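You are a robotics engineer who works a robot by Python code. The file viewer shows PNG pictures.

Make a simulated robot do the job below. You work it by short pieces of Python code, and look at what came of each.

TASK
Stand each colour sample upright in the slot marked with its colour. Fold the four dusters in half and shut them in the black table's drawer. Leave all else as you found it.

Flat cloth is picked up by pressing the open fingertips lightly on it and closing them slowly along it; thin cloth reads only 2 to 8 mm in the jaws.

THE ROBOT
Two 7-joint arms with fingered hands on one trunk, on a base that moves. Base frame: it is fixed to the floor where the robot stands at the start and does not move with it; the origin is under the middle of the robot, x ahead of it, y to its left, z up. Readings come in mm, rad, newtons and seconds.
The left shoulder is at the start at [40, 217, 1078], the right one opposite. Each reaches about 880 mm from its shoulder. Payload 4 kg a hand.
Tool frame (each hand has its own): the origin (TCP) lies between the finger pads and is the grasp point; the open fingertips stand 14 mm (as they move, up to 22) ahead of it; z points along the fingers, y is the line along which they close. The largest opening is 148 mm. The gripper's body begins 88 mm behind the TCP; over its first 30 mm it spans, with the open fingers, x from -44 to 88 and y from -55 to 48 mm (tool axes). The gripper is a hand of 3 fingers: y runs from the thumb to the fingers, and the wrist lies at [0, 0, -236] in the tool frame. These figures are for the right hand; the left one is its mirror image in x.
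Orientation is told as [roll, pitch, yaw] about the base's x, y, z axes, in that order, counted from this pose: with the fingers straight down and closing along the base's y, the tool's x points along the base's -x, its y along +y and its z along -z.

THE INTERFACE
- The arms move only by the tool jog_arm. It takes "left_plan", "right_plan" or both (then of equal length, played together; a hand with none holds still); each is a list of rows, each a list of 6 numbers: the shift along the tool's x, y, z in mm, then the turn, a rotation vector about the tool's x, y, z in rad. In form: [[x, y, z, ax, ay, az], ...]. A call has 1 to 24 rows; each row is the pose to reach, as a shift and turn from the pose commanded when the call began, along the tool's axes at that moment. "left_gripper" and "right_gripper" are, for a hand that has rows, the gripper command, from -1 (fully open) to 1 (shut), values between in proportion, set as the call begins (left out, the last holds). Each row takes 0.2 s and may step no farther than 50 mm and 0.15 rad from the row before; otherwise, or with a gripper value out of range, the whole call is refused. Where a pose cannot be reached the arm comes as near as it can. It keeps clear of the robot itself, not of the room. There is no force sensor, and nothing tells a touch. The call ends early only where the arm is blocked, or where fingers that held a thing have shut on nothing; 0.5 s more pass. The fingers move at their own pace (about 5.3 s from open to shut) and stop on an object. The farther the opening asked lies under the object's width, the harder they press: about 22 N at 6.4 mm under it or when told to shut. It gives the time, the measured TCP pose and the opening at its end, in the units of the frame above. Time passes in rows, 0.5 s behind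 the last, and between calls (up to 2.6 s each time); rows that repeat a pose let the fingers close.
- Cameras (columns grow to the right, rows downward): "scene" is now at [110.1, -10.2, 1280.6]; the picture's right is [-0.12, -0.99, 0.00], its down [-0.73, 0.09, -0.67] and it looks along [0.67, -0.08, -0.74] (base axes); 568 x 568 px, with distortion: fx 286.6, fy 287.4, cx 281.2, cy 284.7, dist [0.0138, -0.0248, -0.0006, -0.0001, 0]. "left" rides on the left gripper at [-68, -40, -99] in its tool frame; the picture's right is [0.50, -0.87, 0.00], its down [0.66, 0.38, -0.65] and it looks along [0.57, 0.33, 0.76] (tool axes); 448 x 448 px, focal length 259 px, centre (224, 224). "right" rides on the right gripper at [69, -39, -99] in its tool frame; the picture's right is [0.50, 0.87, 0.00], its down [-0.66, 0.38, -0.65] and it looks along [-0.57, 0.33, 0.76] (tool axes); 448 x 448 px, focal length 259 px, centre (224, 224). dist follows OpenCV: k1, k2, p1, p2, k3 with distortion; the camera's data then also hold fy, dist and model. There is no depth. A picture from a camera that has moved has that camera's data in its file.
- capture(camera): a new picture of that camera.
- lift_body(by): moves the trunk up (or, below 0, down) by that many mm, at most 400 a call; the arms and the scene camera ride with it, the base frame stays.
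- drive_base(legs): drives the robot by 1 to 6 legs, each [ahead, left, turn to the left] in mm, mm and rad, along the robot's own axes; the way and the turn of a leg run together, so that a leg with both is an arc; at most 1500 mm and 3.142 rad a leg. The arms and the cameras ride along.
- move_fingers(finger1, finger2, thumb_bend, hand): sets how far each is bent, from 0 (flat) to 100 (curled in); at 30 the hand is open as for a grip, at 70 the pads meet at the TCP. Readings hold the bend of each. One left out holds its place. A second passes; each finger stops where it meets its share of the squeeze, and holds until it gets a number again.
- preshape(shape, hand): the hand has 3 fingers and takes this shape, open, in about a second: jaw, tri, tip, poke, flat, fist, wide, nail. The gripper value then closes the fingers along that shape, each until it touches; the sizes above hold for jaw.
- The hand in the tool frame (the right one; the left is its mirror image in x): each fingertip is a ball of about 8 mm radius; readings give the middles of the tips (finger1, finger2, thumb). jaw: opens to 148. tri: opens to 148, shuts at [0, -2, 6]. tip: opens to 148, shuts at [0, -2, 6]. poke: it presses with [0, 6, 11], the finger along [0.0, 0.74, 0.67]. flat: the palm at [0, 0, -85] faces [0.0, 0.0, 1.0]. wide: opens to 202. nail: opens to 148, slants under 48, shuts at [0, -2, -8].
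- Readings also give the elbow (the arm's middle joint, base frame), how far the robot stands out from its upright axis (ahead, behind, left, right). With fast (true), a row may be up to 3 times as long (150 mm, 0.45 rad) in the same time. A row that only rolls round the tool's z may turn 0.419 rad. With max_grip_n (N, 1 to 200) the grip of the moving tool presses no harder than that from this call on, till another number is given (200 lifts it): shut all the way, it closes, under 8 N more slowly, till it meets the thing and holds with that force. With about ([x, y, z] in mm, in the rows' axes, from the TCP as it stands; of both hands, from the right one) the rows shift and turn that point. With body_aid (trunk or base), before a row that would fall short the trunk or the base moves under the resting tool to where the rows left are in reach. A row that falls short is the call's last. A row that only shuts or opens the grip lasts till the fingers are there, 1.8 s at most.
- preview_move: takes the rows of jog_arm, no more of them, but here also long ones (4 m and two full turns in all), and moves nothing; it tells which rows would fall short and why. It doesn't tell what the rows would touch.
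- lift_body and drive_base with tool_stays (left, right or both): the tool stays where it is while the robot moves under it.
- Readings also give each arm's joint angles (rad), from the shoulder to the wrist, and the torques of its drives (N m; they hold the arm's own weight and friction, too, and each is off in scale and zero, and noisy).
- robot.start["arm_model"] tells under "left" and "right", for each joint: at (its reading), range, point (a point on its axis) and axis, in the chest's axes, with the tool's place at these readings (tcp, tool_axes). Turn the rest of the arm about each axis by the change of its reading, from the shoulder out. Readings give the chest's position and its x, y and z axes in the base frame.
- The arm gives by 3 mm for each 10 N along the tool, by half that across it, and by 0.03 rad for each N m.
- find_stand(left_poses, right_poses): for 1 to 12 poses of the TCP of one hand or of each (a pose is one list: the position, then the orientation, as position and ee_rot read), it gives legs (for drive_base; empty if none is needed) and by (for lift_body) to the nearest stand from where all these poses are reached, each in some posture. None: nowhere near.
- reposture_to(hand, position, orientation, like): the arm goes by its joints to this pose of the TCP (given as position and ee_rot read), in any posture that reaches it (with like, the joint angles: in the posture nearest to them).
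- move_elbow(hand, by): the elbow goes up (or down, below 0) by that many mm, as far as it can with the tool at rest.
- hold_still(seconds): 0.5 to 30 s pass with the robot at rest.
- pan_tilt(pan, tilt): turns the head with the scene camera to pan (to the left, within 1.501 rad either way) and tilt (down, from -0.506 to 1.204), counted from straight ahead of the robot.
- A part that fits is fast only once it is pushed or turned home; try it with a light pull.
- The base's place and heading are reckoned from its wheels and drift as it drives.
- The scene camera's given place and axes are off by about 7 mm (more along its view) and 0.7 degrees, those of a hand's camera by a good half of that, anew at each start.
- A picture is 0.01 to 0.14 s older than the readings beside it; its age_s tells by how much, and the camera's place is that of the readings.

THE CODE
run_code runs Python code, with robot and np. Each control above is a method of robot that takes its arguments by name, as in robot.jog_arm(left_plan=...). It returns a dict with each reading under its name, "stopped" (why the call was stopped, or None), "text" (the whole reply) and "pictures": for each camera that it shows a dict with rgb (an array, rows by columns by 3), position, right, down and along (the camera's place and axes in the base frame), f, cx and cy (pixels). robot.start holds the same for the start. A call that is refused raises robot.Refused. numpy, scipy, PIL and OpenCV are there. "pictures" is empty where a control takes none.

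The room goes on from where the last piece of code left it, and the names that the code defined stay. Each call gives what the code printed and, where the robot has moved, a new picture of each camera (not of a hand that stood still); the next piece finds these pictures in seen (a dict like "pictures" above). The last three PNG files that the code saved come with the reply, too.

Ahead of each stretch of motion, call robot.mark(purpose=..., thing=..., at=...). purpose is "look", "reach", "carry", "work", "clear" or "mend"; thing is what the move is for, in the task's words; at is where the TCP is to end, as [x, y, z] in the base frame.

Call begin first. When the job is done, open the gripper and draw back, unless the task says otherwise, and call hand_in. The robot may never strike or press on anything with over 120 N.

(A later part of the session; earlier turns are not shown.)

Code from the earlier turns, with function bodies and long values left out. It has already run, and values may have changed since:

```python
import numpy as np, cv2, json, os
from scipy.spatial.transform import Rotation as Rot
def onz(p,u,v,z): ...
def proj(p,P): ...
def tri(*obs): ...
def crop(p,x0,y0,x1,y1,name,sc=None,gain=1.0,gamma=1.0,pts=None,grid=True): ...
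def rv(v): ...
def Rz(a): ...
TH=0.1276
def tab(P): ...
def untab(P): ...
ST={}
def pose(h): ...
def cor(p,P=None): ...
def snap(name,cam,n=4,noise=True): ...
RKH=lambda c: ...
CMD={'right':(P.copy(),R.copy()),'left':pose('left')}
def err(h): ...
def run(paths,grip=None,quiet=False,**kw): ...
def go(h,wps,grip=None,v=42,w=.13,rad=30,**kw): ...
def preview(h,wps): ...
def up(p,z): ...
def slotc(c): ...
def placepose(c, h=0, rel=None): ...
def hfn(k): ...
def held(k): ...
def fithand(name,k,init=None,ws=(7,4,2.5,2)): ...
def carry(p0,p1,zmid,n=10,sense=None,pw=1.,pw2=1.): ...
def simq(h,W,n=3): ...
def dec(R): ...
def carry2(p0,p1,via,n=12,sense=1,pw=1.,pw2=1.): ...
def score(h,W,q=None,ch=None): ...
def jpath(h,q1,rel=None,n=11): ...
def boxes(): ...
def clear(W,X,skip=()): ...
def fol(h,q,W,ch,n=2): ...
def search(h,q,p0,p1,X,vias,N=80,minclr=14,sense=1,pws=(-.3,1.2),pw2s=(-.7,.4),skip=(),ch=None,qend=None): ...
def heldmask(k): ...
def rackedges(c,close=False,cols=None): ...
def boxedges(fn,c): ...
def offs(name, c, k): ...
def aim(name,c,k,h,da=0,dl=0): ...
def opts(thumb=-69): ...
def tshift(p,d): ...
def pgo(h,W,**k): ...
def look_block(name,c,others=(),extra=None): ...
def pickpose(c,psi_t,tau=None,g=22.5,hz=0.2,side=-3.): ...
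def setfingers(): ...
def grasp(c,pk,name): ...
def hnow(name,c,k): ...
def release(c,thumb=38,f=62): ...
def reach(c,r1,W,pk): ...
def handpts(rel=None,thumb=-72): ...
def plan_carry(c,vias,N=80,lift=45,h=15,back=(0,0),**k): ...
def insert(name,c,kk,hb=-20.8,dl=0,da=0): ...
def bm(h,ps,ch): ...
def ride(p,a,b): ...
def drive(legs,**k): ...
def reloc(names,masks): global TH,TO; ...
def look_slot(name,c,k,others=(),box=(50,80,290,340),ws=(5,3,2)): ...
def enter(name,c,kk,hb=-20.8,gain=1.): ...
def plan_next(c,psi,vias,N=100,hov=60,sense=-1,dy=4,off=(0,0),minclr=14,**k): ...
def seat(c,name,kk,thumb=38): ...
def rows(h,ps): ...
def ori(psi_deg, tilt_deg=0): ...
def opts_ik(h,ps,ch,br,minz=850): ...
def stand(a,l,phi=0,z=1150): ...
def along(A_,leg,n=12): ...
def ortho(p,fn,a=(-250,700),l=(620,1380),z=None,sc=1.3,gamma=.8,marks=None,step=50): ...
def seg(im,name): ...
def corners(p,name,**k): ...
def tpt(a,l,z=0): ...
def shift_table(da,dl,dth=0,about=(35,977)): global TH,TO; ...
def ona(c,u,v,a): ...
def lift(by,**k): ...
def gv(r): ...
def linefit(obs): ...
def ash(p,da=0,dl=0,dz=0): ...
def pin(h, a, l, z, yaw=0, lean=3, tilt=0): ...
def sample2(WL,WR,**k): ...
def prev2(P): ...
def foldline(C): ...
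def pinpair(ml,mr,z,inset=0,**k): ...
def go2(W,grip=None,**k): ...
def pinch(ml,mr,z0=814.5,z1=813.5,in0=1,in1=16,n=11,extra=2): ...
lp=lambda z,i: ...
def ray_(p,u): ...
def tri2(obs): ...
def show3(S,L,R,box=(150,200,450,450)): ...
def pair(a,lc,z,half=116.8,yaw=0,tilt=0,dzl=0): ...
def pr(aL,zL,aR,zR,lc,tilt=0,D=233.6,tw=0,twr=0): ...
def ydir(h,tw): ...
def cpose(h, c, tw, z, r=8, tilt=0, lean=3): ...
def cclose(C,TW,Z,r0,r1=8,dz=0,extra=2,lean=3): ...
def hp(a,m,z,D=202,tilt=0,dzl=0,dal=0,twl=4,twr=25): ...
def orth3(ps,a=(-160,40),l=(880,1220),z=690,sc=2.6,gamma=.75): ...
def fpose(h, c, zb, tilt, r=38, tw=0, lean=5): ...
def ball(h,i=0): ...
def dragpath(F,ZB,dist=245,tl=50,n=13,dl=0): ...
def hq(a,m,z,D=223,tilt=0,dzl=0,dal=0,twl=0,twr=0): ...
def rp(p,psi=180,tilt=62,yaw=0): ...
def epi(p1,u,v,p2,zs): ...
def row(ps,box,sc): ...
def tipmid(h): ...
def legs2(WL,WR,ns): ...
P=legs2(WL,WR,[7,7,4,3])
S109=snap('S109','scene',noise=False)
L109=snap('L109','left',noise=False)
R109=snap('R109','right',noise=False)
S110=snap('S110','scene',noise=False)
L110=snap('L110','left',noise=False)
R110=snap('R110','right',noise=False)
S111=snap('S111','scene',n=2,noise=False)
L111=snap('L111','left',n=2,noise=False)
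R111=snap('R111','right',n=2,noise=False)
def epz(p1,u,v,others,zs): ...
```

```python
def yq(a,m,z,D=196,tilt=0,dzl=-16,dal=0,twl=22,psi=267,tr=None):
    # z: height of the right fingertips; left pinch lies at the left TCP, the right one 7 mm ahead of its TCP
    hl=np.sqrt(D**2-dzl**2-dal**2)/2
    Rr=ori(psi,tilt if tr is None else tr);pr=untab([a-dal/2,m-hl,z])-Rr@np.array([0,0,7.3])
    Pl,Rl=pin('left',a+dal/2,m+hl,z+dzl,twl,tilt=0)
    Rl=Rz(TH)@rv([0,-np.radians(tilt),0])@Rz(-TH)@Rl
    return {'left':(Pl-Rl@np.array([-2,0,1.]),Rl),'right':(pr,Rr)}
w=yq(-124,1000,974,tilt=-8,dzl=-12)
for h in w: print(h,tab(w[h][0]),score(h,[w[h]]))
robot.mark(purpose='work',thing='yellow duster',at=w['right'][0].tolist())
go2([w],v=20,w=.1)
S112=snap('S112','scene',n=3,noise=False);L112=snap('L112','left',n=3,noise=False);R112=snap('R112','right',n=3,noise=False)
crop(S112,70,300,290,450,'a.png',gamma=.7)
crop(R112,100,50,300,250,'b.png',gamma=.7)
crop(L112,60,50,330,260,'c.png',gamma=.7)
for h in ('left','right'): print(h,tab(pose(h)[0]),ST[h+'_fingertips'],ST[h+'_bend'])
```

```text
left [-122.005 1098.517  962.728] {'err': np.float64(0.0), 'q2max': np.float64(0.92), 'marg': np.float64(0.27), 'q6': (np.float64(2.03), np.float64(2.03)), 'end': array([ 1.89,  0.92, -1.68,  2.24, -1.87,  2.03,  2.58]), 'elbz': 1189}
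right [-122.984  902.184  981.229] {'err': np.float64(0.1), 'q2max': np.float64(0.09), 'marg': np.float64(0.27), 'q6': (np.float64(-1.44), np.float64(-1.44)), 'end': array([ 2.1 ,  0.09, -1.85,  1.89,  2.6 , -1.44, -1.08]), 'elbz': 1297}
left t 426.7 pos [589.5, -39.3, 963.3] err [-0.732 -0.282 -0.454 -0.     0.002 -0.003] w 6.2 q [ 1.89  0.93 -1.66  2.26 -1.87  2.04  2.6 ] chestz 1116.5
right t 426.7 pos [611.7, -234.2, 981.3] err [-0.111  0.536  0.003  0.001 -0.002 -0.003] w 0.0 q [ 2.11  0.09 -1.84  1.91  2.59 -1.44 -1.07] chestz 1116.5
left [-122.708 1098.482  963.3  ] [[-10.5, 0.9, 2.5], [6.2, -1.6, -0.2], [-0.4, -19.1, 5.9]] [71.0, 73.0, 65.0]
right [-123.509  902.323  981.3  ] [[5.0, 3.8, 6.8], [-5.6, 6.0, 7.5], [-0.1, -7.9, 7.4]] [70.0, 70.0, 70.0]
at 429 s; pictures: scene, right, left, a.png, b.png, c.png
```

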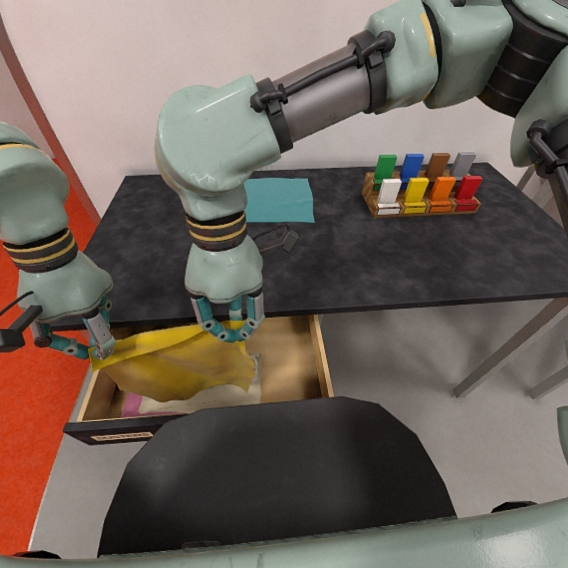

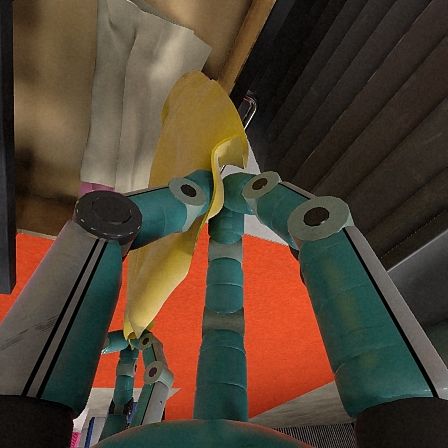

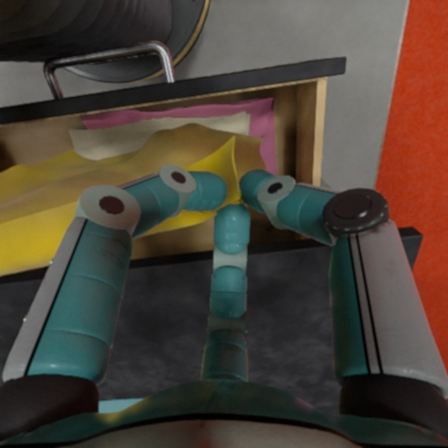

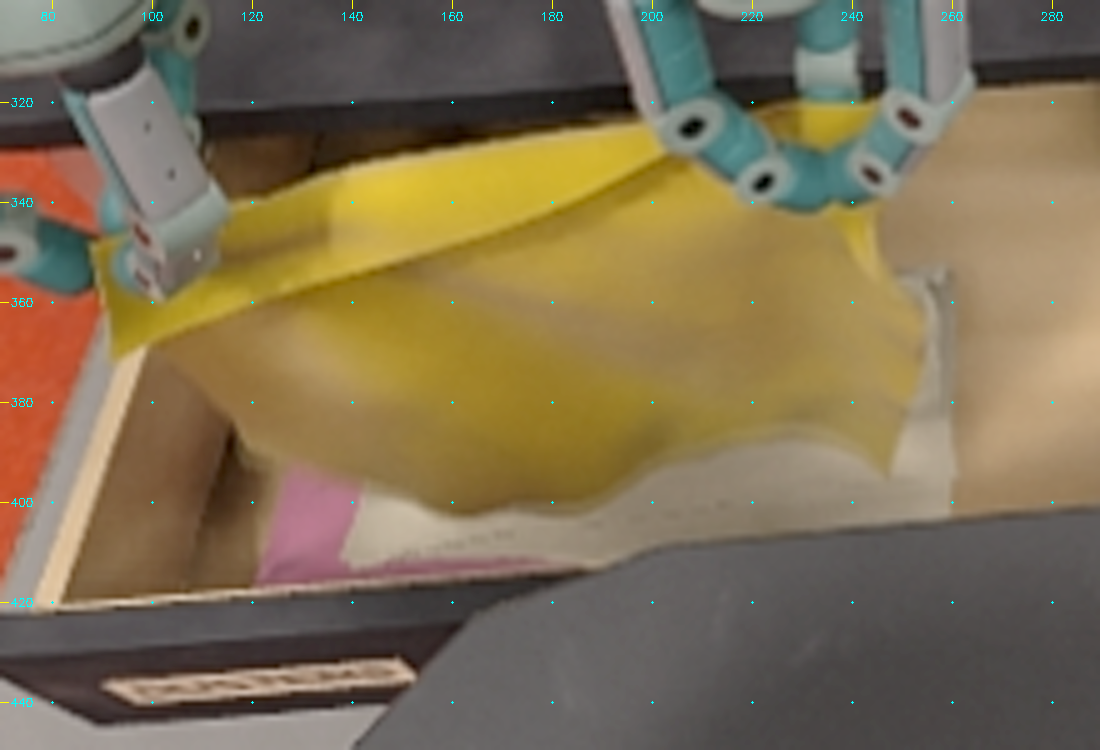

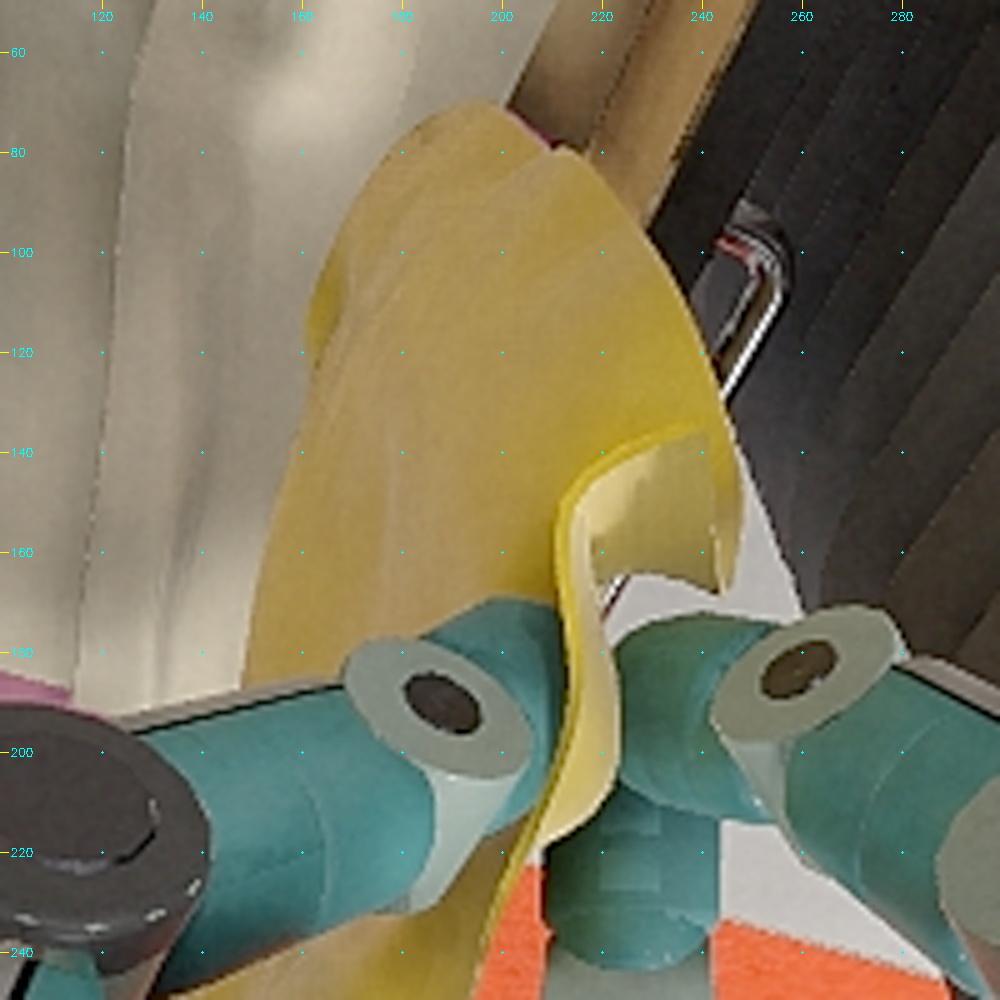

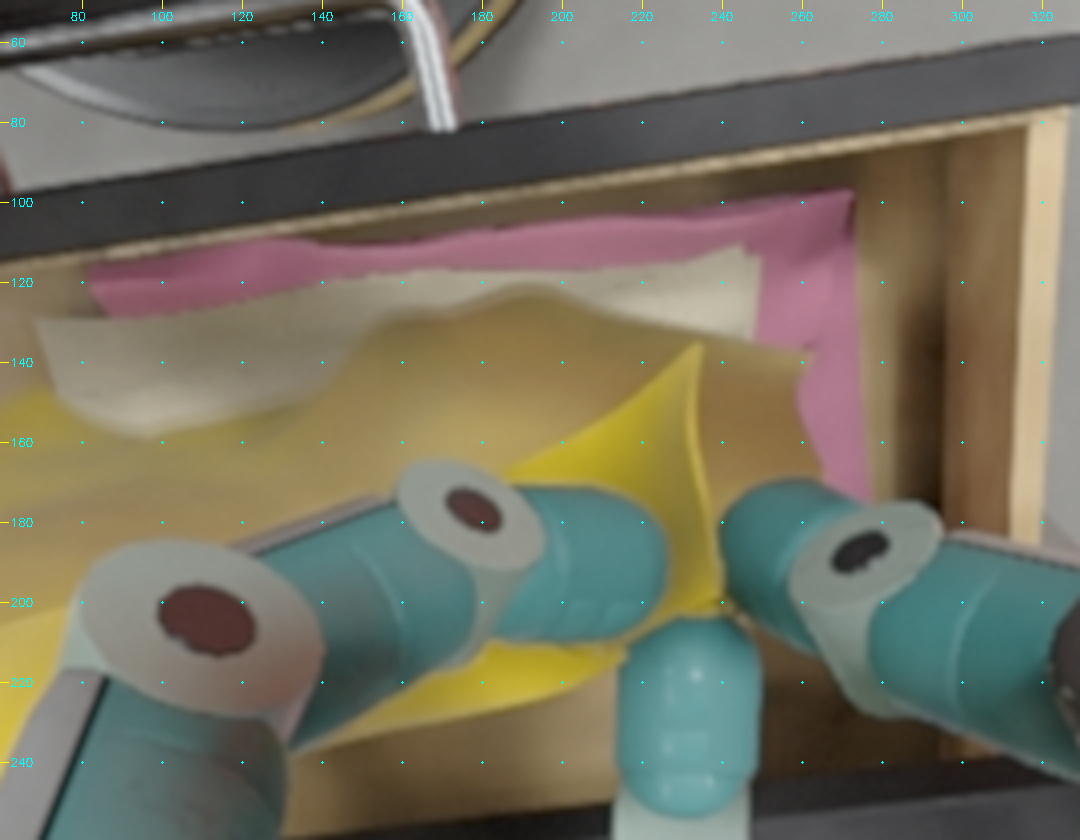

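```python
def T(*o):
    X,e=tri(*[(cor(p),u,v) for p,u,v in o]);print(np.round(tab(X)),e);return tab(X)
T((S112,121,392),(L112,262,138))
T((S112,247,395),(L112,72,146),(R112,196,70))
T((S112,247,395),(L112,72,146))
T((S112,162,403),(L112,191,121))
T((S112,186,402),(L112,156,128))
T((S112,228,387),(L112,96,157))
print('top corners')
T((S112,92,372),(L112,234,135))
print('cream corners');T((S112,138,411),(L112,246,110))
T((S112,261,405),(L112,69,129),(R112,211,48))
```

```text
[-107. 1149.  764.] [array([ 0.5, -0.9]), array([ 0.5, -1.6])]
[-123.  907.  730.] [array([-0.4,  0.3]), array([-0.9, -0.3]), array([-0.9, -0.6])]
[-122.  907.  728.] [array([-0. ,  0.1]), array([-0. ,  0.2])]
[-134. 1069.  755.] [array([-0.1,  0.2]), array([-0.1,  0.4])]
[-131. 1025.  746.] [array([ 0.1, -0.3]), array([ 0.1, -0.4])]
[-110.  943.  750.] [array([ 0.1, -0.4]), array([ 0. , -0.6])]
top corners
[-151. 1110.  934.] [array([-0.8,  1.2]), array([-1. ,  3.4])]
cream corners
[-127. 1137.  701.] [array([-0.6,  0.9]), array([-0.6,  1.4])]
[-135.  884.  686.] [array([-1.9,  2.7]), array([-2. ,  2.4]), array([-1.4, -2.2])]
at 429 s; pictures: none, as the robot has not moved
```

```python
w=yq(-146,1006,953,D=202,tilt=-10,dzl=-32,twl=22)
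robot.mark(purpose='work',thing='yellow duster',at=w['right'][0].tolist())
go2([w],v=18,w=.1)
S113=snap('S113','scene',n=3,noise=False);L113=snap('L113','left',n=3,noise=False);R113=snap('R113','right',n=3,noise=False)
crop(S113,70,300,290,450,'a.png',gamma=.7)
crop(R113,100,50,300,250,'b.png',gamma=.7)
crop(L113,30,50,330,260,'c.png',gamma=.7)
for h in ('left','right'): print(h,tab(pose(h)[0]),ST[h+'_fingertips'],ST[h+'_bend'])
```

```text
left t 430.7 pos [567.1, -34.6, 922.6] err [-0.78   0.341 -0.873  0.001  0.001 -0.001] w 6.2 q [ 1.79  0.97 -1.69  2.34 -1.92  1.98  2.65] chestz 1116.5
right t 430.7 pos [589.7, -233.0, 959.9] err [ 0.204  0.416  0.369  0.001  0.    -0.002] w 0.0 q [ 2.07  0.07 -1.84  1.96  2.55 -1.38 -1.03] chestz 1116.5
left [-144.403 1105.775  922.6  ] [[-10.5, 0.9, 2.5], [6.2, -1.6, -0.2], [-0.4, -19.1, 5.9]] [71.0, 73.0, 65.0]
right [-145.216  906.094  959.9  ] [[5.0, 3.8, 6.8], [-5.6, 6.0, 7.5], [-0.1, -7.9, 7.4]] [70.0, 70.0, 70.0]
at 433 s; pictures: scene, right, left, a.png, b.png, c.png
```

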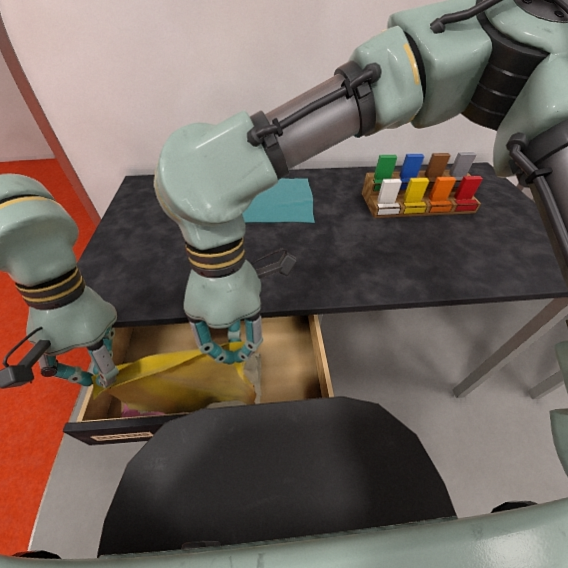

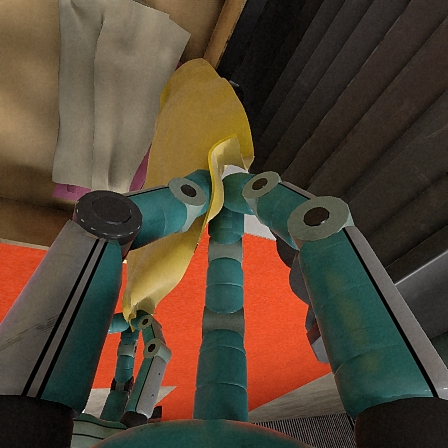

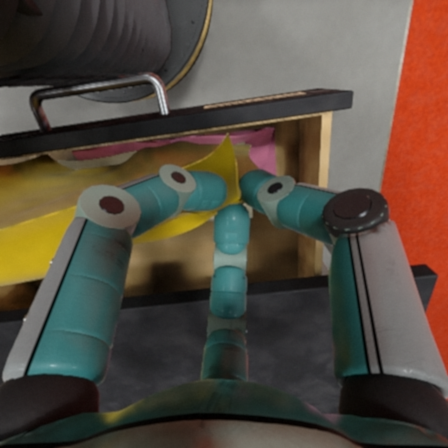

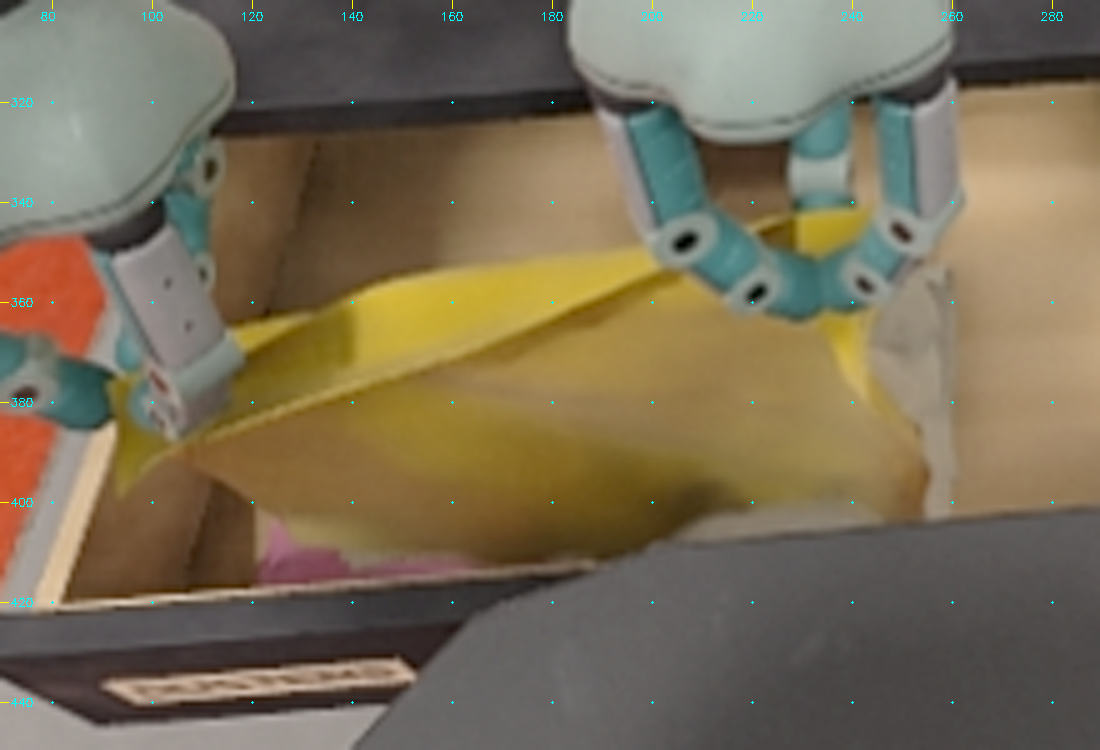

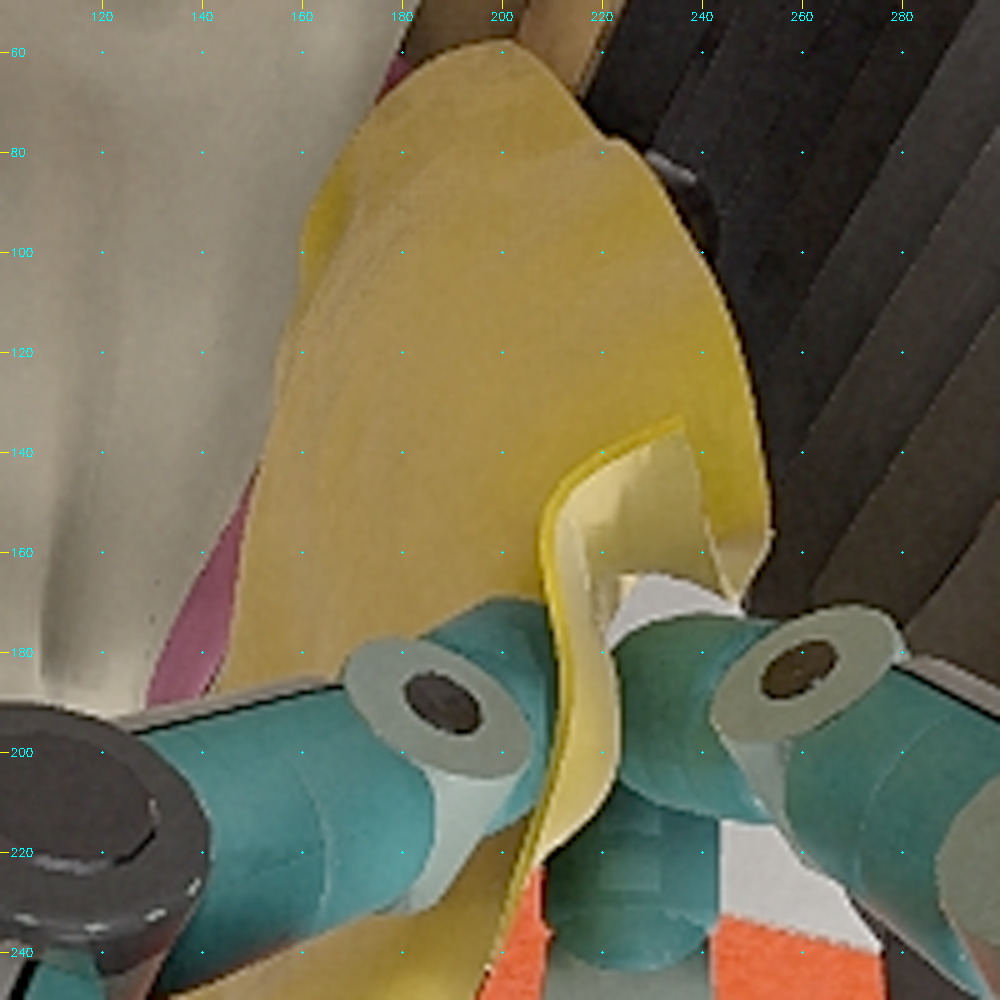

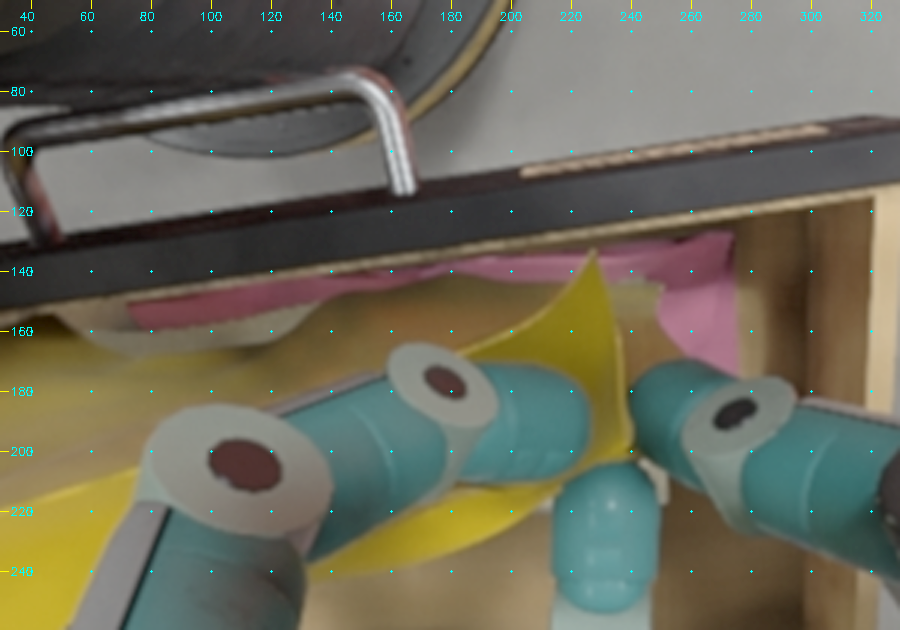

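```python
def yside(al,zl,ar,zr,tilt,m=1006,D=202,twl=22): return yq((al+ar)/2,m,zr,D=D,tilt=tilt,dzl=zl-zr,dal=al-ar,twl=twl)
Wf=[yside(-130,911,-130,943,-8),yside(-90,895,-90,927,0),yside(-45,843,-45,875,10),yside(-19,787,-19,819,20),
    yside(-50,784,-60,813,3),yside(-82,764,-100,787,-14),yside(-100,746,-124,756,-26)]
P=legs2([w['left'] for w in Wf],[w['right'] for w in Wf],[1.5,2.5,3.5,3.5,2.7,2.7,2.6])
for h in P:
    W=[CMD[h]]+P[h];print(h,len(W),max(np.linalg.norm(W[i+1][0]-W[i][0]) for i in range(len(W)-1)),max(Rot.from_matrix(W[i][1].T@W[i+1][1]).magnitude() for i in range(len(W)-1)),score(h,P[h]))
print(np.round([np.linalg.norm(a[0]+a[1]@[-2,0,1]-(b[0]+b[1]@[0,0,7.3])) for a,b in zip(P['left'],P['right'])]))
if prev2(P):
    robot.mark(purpose='work',thing='yellow duster',at=Wf[-1]['right'][0].tolist())
    run(P)
    S114=snap('S114','scene',n=3,noise=False);L114=snap('L114','left',n=3,noise=False);R114=snap('R114','right',n=3,noise=False)
    show3(S114,L114,R114,box=(70,290,300,450))
    for h in ('left','right'): print(h,tab(pose(h)[0]),ST[h+'_fingertips'],ST[h+'_bend'])
```

```text
left 21 21.912632980072466 0.13469056532096496 {'err': np.float64(0.1), 'q2max': np.float64(0.97), 'marg': np.float64(0.07), 'q6': (np.float64(1.59), np.float64(1.97)), 'end': array([ 1.42,  0.76, -1.89,  1.77, -1.94,  1.79,  2.36]), 'elbz': 1065}
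right 21 21.64862496103122 0.13469056532096485 {'err': np.float64(0.1), 'q2max': np.float64(0.07), 'marg': np.float64(0.33), 'q6': (np.float64(-1.38), np.float64(-1.22)), 'end': array([ 1.55,  0.03, -2.02,  1.57,  2.44, -1.38, -1.35]), 'elbz': 1097}
[202. 202. 202. 202. 202. 202. 202. 202. 202. 202. 202. 202. 202. 202. 202. 202. 202. 202. 202. 202.]
left t 437.2 pos [612.6, -28.8, 747.2] err [-1.253  0.167 -0.731 -0.004  0.003 -0.002] w 6.2 q [ 1.43  0.77 -1.9   1.8  -1.94  1.77  2.39] chestz 1118.6
right t 437.2 pos [613.2, -230.6, 762.8] err [ 0.16   0.814  0.135 -0.002  0.001 -0.   ] w 0.0 q [ 1.56  0.03 -2.03  1.59  2.43 -1.37 -1.34] chestz 1118.6
left [ -98.537 1106.201  747.2  ] [[-10.0, 0.8, 3.0], [6.2, -1.6, -0.2], [-0.4, -19.1, 5.9]] [71.0, 73.0, 65.0]
right [-121.597  905.722  762.8  ] [[5.0, 3.8, 6.8], [-5.6, 6.0, 7.5], [-0.1, -7.9, 7.4]] [70.0, 70.0, 70.0]
at 437 s; pictures: scene, right, left, a.png, b.png
```

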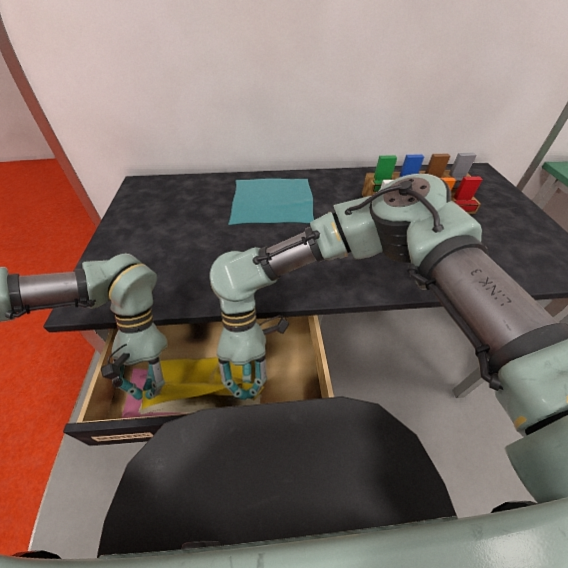

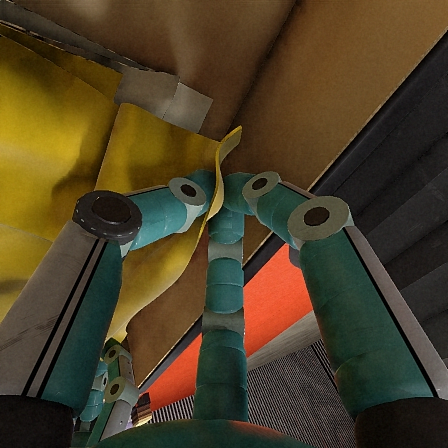

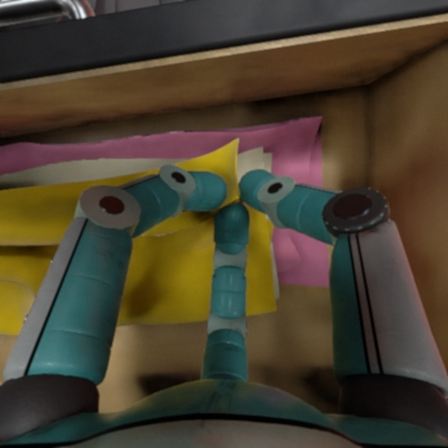

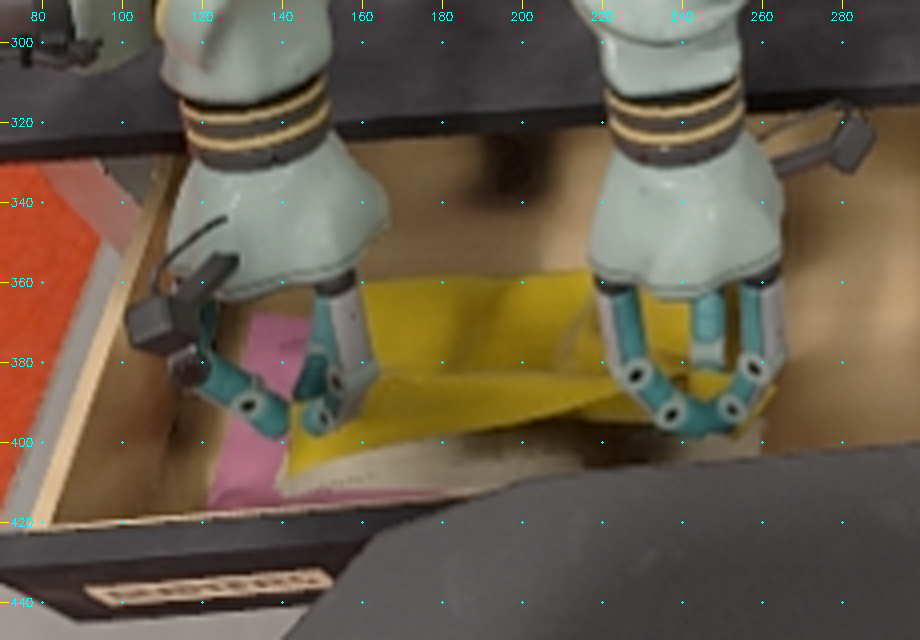

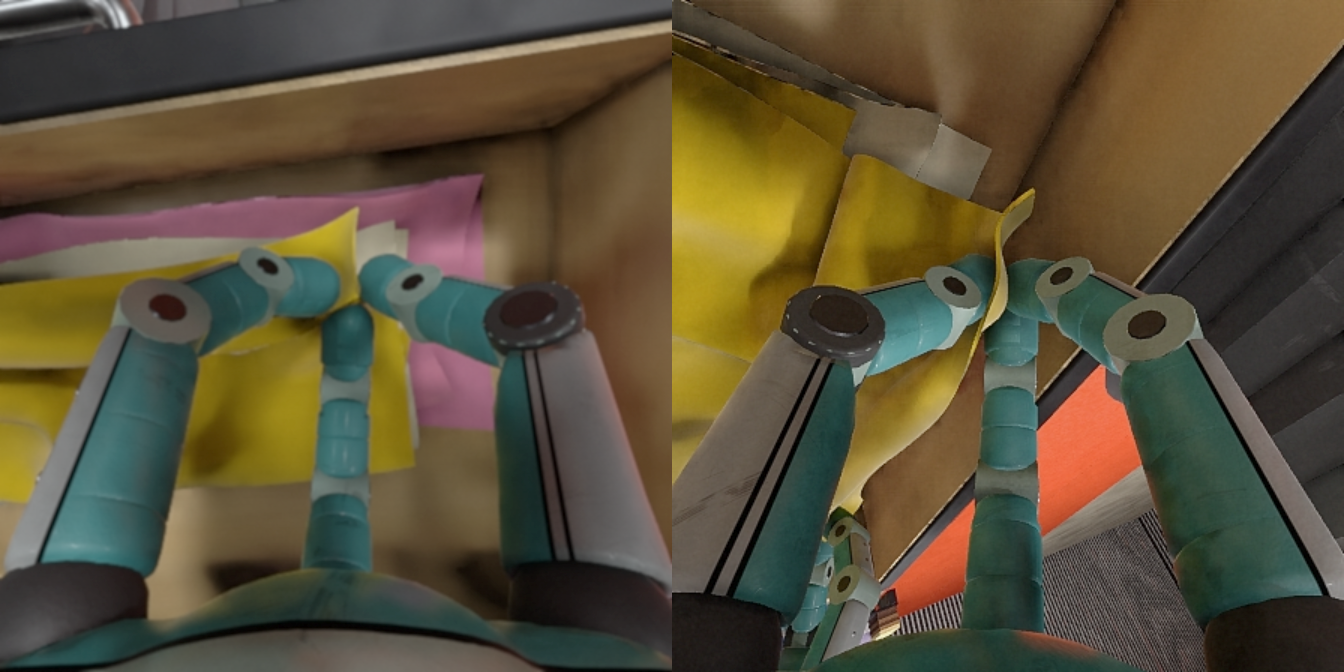

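```python
crop(R114,0,0,280,260,'a.png',gamma=.7)
crop(L114,140,100,340,350,'b.png',gamma=.7)
for nm,p,u,v in (('R bottom corner',R114,123,76),('R top layer edge',R114,119,103),('R edge far',R114,0,40),('L fold corner',L114,276,311),('L fold mid',L114,125,324),('L fold right',L114,10,334),('L bottom',L114,272,220)):
    print(nm,np.round(tab(onz(cor(p),u,v,710))))
for u,v in ((165,360),(215,358)):print(np.round(tab(onz(cor(S114),u,v,716))))
T((S114,142,407),(L114,238,138))
T((S114,264,386),(R114,241,127))
```

```text
R bottom corner [-82. 883. 710.]
R top layer edge [-83. 895. 710.]
R edge far [-41. 885. 710.]
L fold corner [ -18. 1132.  710.]
L fold mid [ -22. 1025.  710.]
L fold right [-25. 940. 710.]
L bottom [ -83. 1136.  710.]
[ -19. 1095.  716.]
[-24. 981. 716.]
[-131. 1118.  735.] [array([-1.5,  1.1]), array([-4.2,  5.2])]
[-116.  871.  755.] [array([-0.3, -0.1]), array([ 0.9, -1.2])]
at 437 s; pictures: a.png, b.png
```

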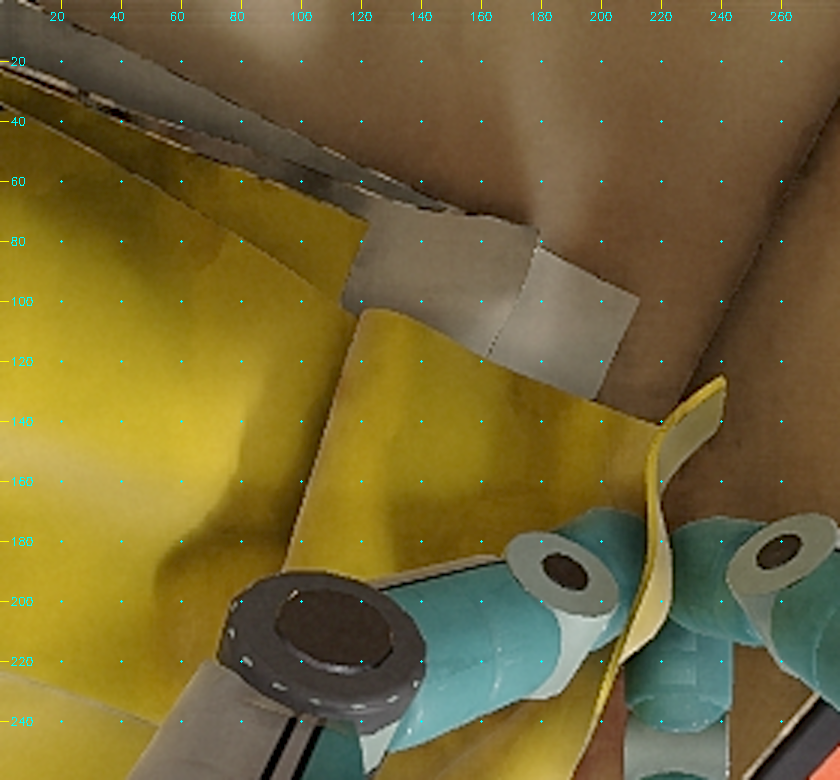

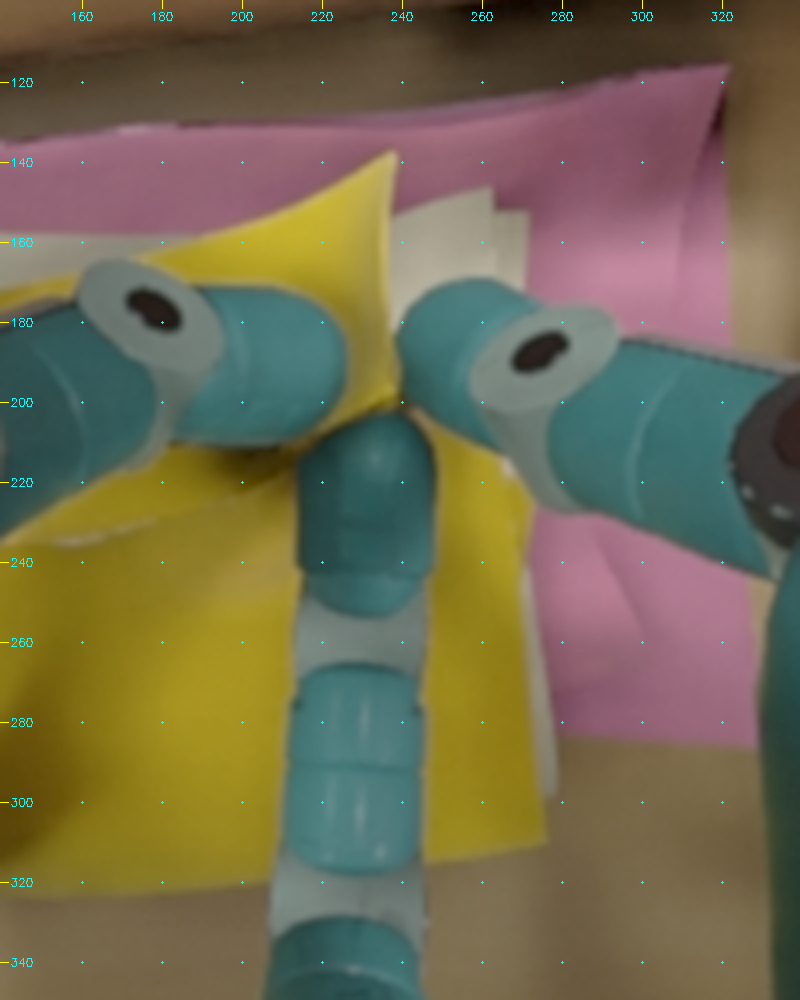

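```python
Wf=[yside(-85,800,-95,825,-12),yside(-85,880,-85,912,-4),yside(-110,920,-110,953,-6),yside(-153,912,-153,945,-10)]
P=legs2([w['left'] for w in Wf],[w['right'] for w in Wf],[2.6,2.6,2,2.8])
for h in P:
    W=[CMD[h]]+P[h];print(h,len(W),max(np.linalg.norm(W[i+1][0]-W[i][0]) for i in range(len(W)-1)),max(Rot.from_matrix(W[i][1].T@W[i+1][1]).magnitude() for i in range(len(W)-1)))
if prev2(P):
    robot.mark(purpose='mend',thing='yellow duster',at=Wf[-1]['right'][0].tolist())
    run(P)
    S115=snap('S115','scene',n=3,noise=False);L115=snap('L115','left',n=3,noise=False);R115=snap('R115','right',n=3,noise=False)
    crop(S115,70,300,290,450,'a.png',gamma=.7)
    crop(R115,60,0,300,250,'b.png',gamma=.7)
    crop(L115,0,80,330,280,'c.png',gamma=.7)
    for h in ('left','right'): print(h,tab(pose(h)[0]),ST[h+'_fingertips'],ST[h+'_bend'])
```

```text
left 12 33.50013342471475 0.09662633407817525
right 12 36.046366717189265 0.09662633407817532
left t 439.9 pos [560.3, -35.2, 913.8] err [-0.545  0.119 -1.09  -0.002  0.002 -0.003] w 6.2 q [ 1.79  0.98 -1.72  2.37 -1.92  1.94  2.69] chestz 1115.8
right t 439.9 pos [582.6, -233.9, 952.5] err [ 0.36   0.667 -0.195 -0.001 -0.     0.002] w 0.0 q [ 2.09  0.06 -1.87  1.99  2.53 -1.32 -1.03] chestz 1115.8
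left [-151.226 1105.976  913.8  ] [[-10.0, 0.8, 3.0], [6.2, -1.6, -0.2], [-0.4, -19.1, 5.9]] [71.0, 73.0, 65.0]
right [-152.373  906.032  952.5  ] [[5.0, 3.8, 6.8], [-5.6, 6.0, 7.5], [-0.1, -7.9, 7.4]] [70.0, 70.0, 70.0]
at 442 s; pictures: scene, right, left, a.png, b.png, c.png
```

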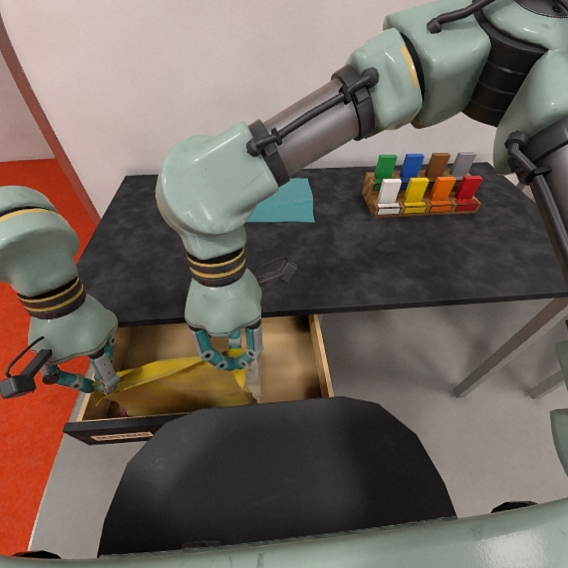

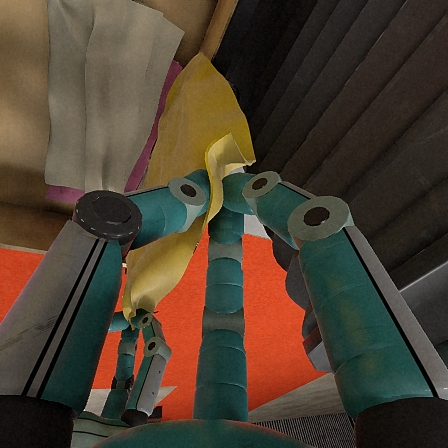

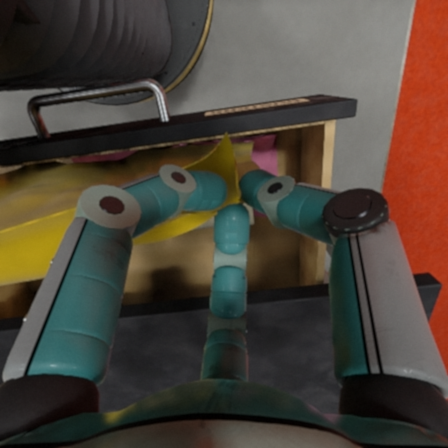

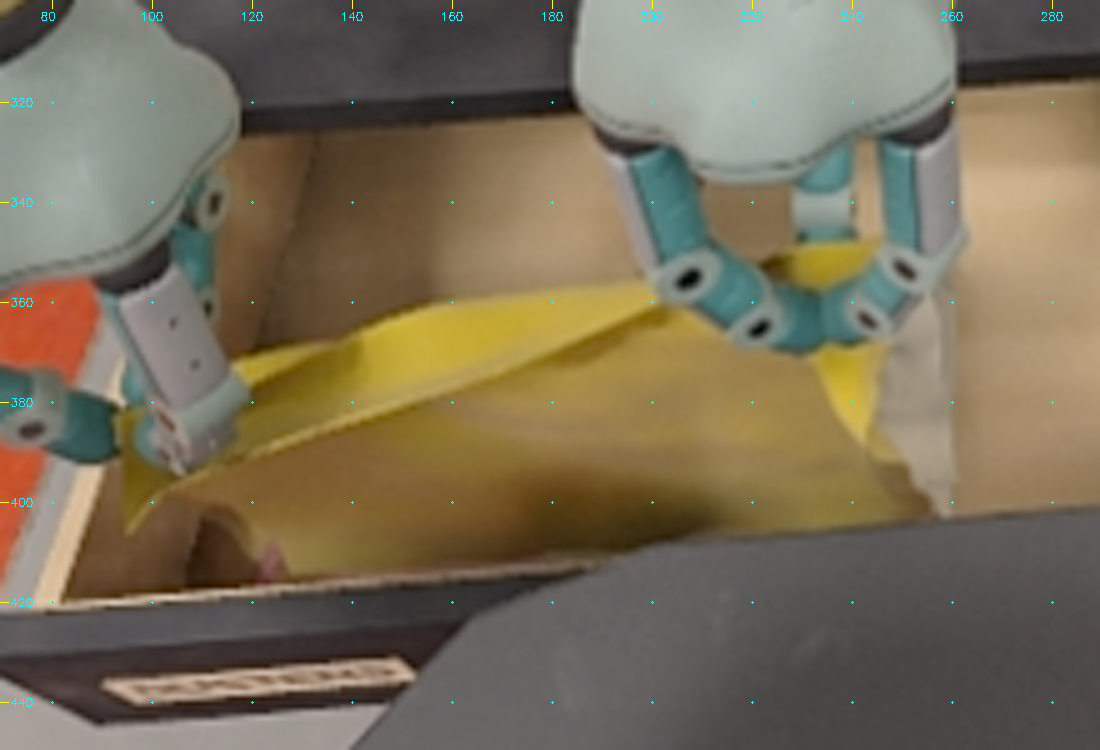

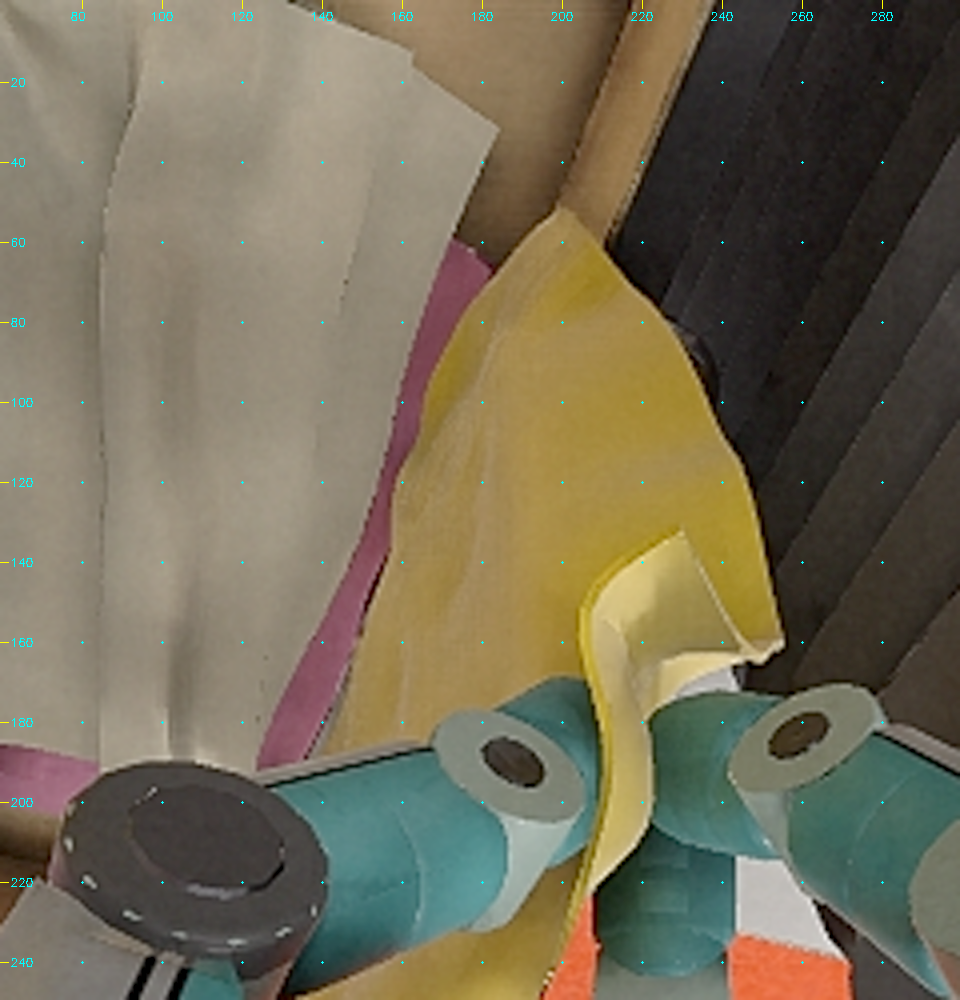

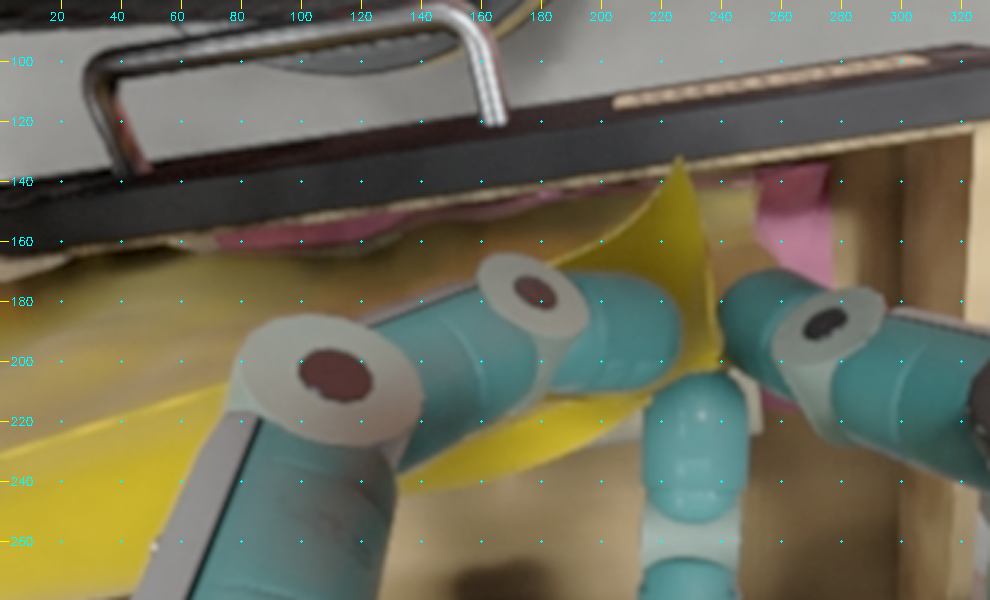

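```python
epz(R115,201,51,[L115,S115],[695,705,715,725,735]);print()
epz(R115,166,98,[L115,S115],[695,705,715,725,735]);print()
epz(R115,158,138,[L115,S115],[695,705,715,725,735]);print()
epz(L115,253,141,[R115,S115],[695,705,715,725,735]);print()
print('pile')
T((R115,184,32),(R114,212,99))
T((R115,162,12),(R114,179,77))
T((L114,262,147),(L112,246,110))
T((L114,322,116),(L112,272,97))
T((R115,173,59),(L112,82,118))
```

```text
695 [-162.  892.  695.] [array([ 48., 149.]), array([255., 420.])]
705 [-160.  891.  705.] [array([ 43., 153.]), array([256., 417.])]
715 [-158.  889.  715.] [array([ 37., 156.]), array([256., 415.])]
725 [-157.  888.  725.] [array([ 31., 160.]), array([257., 412.])]
735 [-155.  886.  735.] [array([ 25., 164.]), array([257., 409.])]

695 [-142.  957.  695.] [array([104., 157.]), array([224., 413.])]
705 [-141.  954.  705.] [array([ 98., 160.]), array([225., 410.])]
715 [-140.  950.  715.] [array([ 93., 164.]), array([226., 408.])]
725 [-139.  947.  725.] [array([ 87., 168.]), array([227., 406.])]
735 [-138.  944.  735.] [array([ 80., 172.]), array([228., 403.])]

695 [-149. 1012.  695.] [array([144., 145.]), array([198., 418.])]
705 [-148. 1007.  705.] [array([139., 149.]), array([199., 416.])]
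715 [-146. 1002.  715.] [array([133., 152.]), array([200., 414.])]
725 [-145.  997.  725.] [array([126., 156.]), array([202., 411.])]
735 [-144.  992.  735.] [array([120., 160.]), array([203., 408.])]

695 [-134. 1146.  695.] [array([125., 205.]), array([133., 417.])]
705 [-136. 1145.  705.] [array([125., 209.]), array([131., 416.])]
715 [-139. 1144.  715.] [array([126., 213.]), array([129., 416.])]
725 [-141. 1143.  725.] [array([127., 217.]), array([128., 415.])]
735 [-143. 1142.  735.] [array([128., 221.]), array([126., 415.])]

pile
[-139.  885.  689.] [array([ 0., -0.]), array([-0.,  0.])]
[-112.  879.  695.] [array([-0.1,  0.1]), array([ 0.1, -0.2])]
[-128. 1137.  698.] [array([1.4, 0.1]), array([-0.7, -0.1])]
[-140. 1171.  708.] [array([0.4, 0.2]), array([-0.2, -0.1])]
[-143.  914.  685.] [array([5.4, 1.2]), array([3. , 4.4])]
at 442 s; pictures: none, as the robot has not moved
```

```python
Wf=[yside(-150,898,-150,927,-10),yside(-136,886,-136,914,-8),yside(-98,864,-98,891,0),yside(-50,817,-50,844,10)]
P=legs2([w['left'] for w in Wf],[w['right'] for w in Wf],[1.3,1.3,2.4,3])
if prev2(P):
    robot.mark(purpose='work',thing='yellow duster',at=Wf[-1]['right'][0].tolist())
    run(P)
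    S116=snap('S116','scene',n=3,noise=False);L116=snap('L116','left',n=3,noise=False);R116=snap('R116','right',n=3,noise=False)
    crop(S116,70,300,290,450,'a.png',gamma=.7)
    crop(R116,100,0,340,250,'b.png',gamma=.7)
    crop(L116,0,40,330,260,'c.png',gamma=.7)
```

```text
left t 443.9 pos [662.3, -22.9, 819.1] err [-0.228  0.469 -0.833 -0.    -0.001 -0.001] w 6.2 q [ 1.58  0.94 -1.83  2.27 -2.4   1.66  2.83] chestz 1117.1
right t 443.9 pos [682.3, -222.7, 851.6] err [ 0.474  0.673 -0.54  -0.001 -0.002  0.   ] w 0.0 q [ 1.96 -0.02 -2.09  1.95  1.9  -1.18 -0.85] chestz 1117.1
at 444 s; pictures: scene, right, left, a.png, b.png, c.png
```

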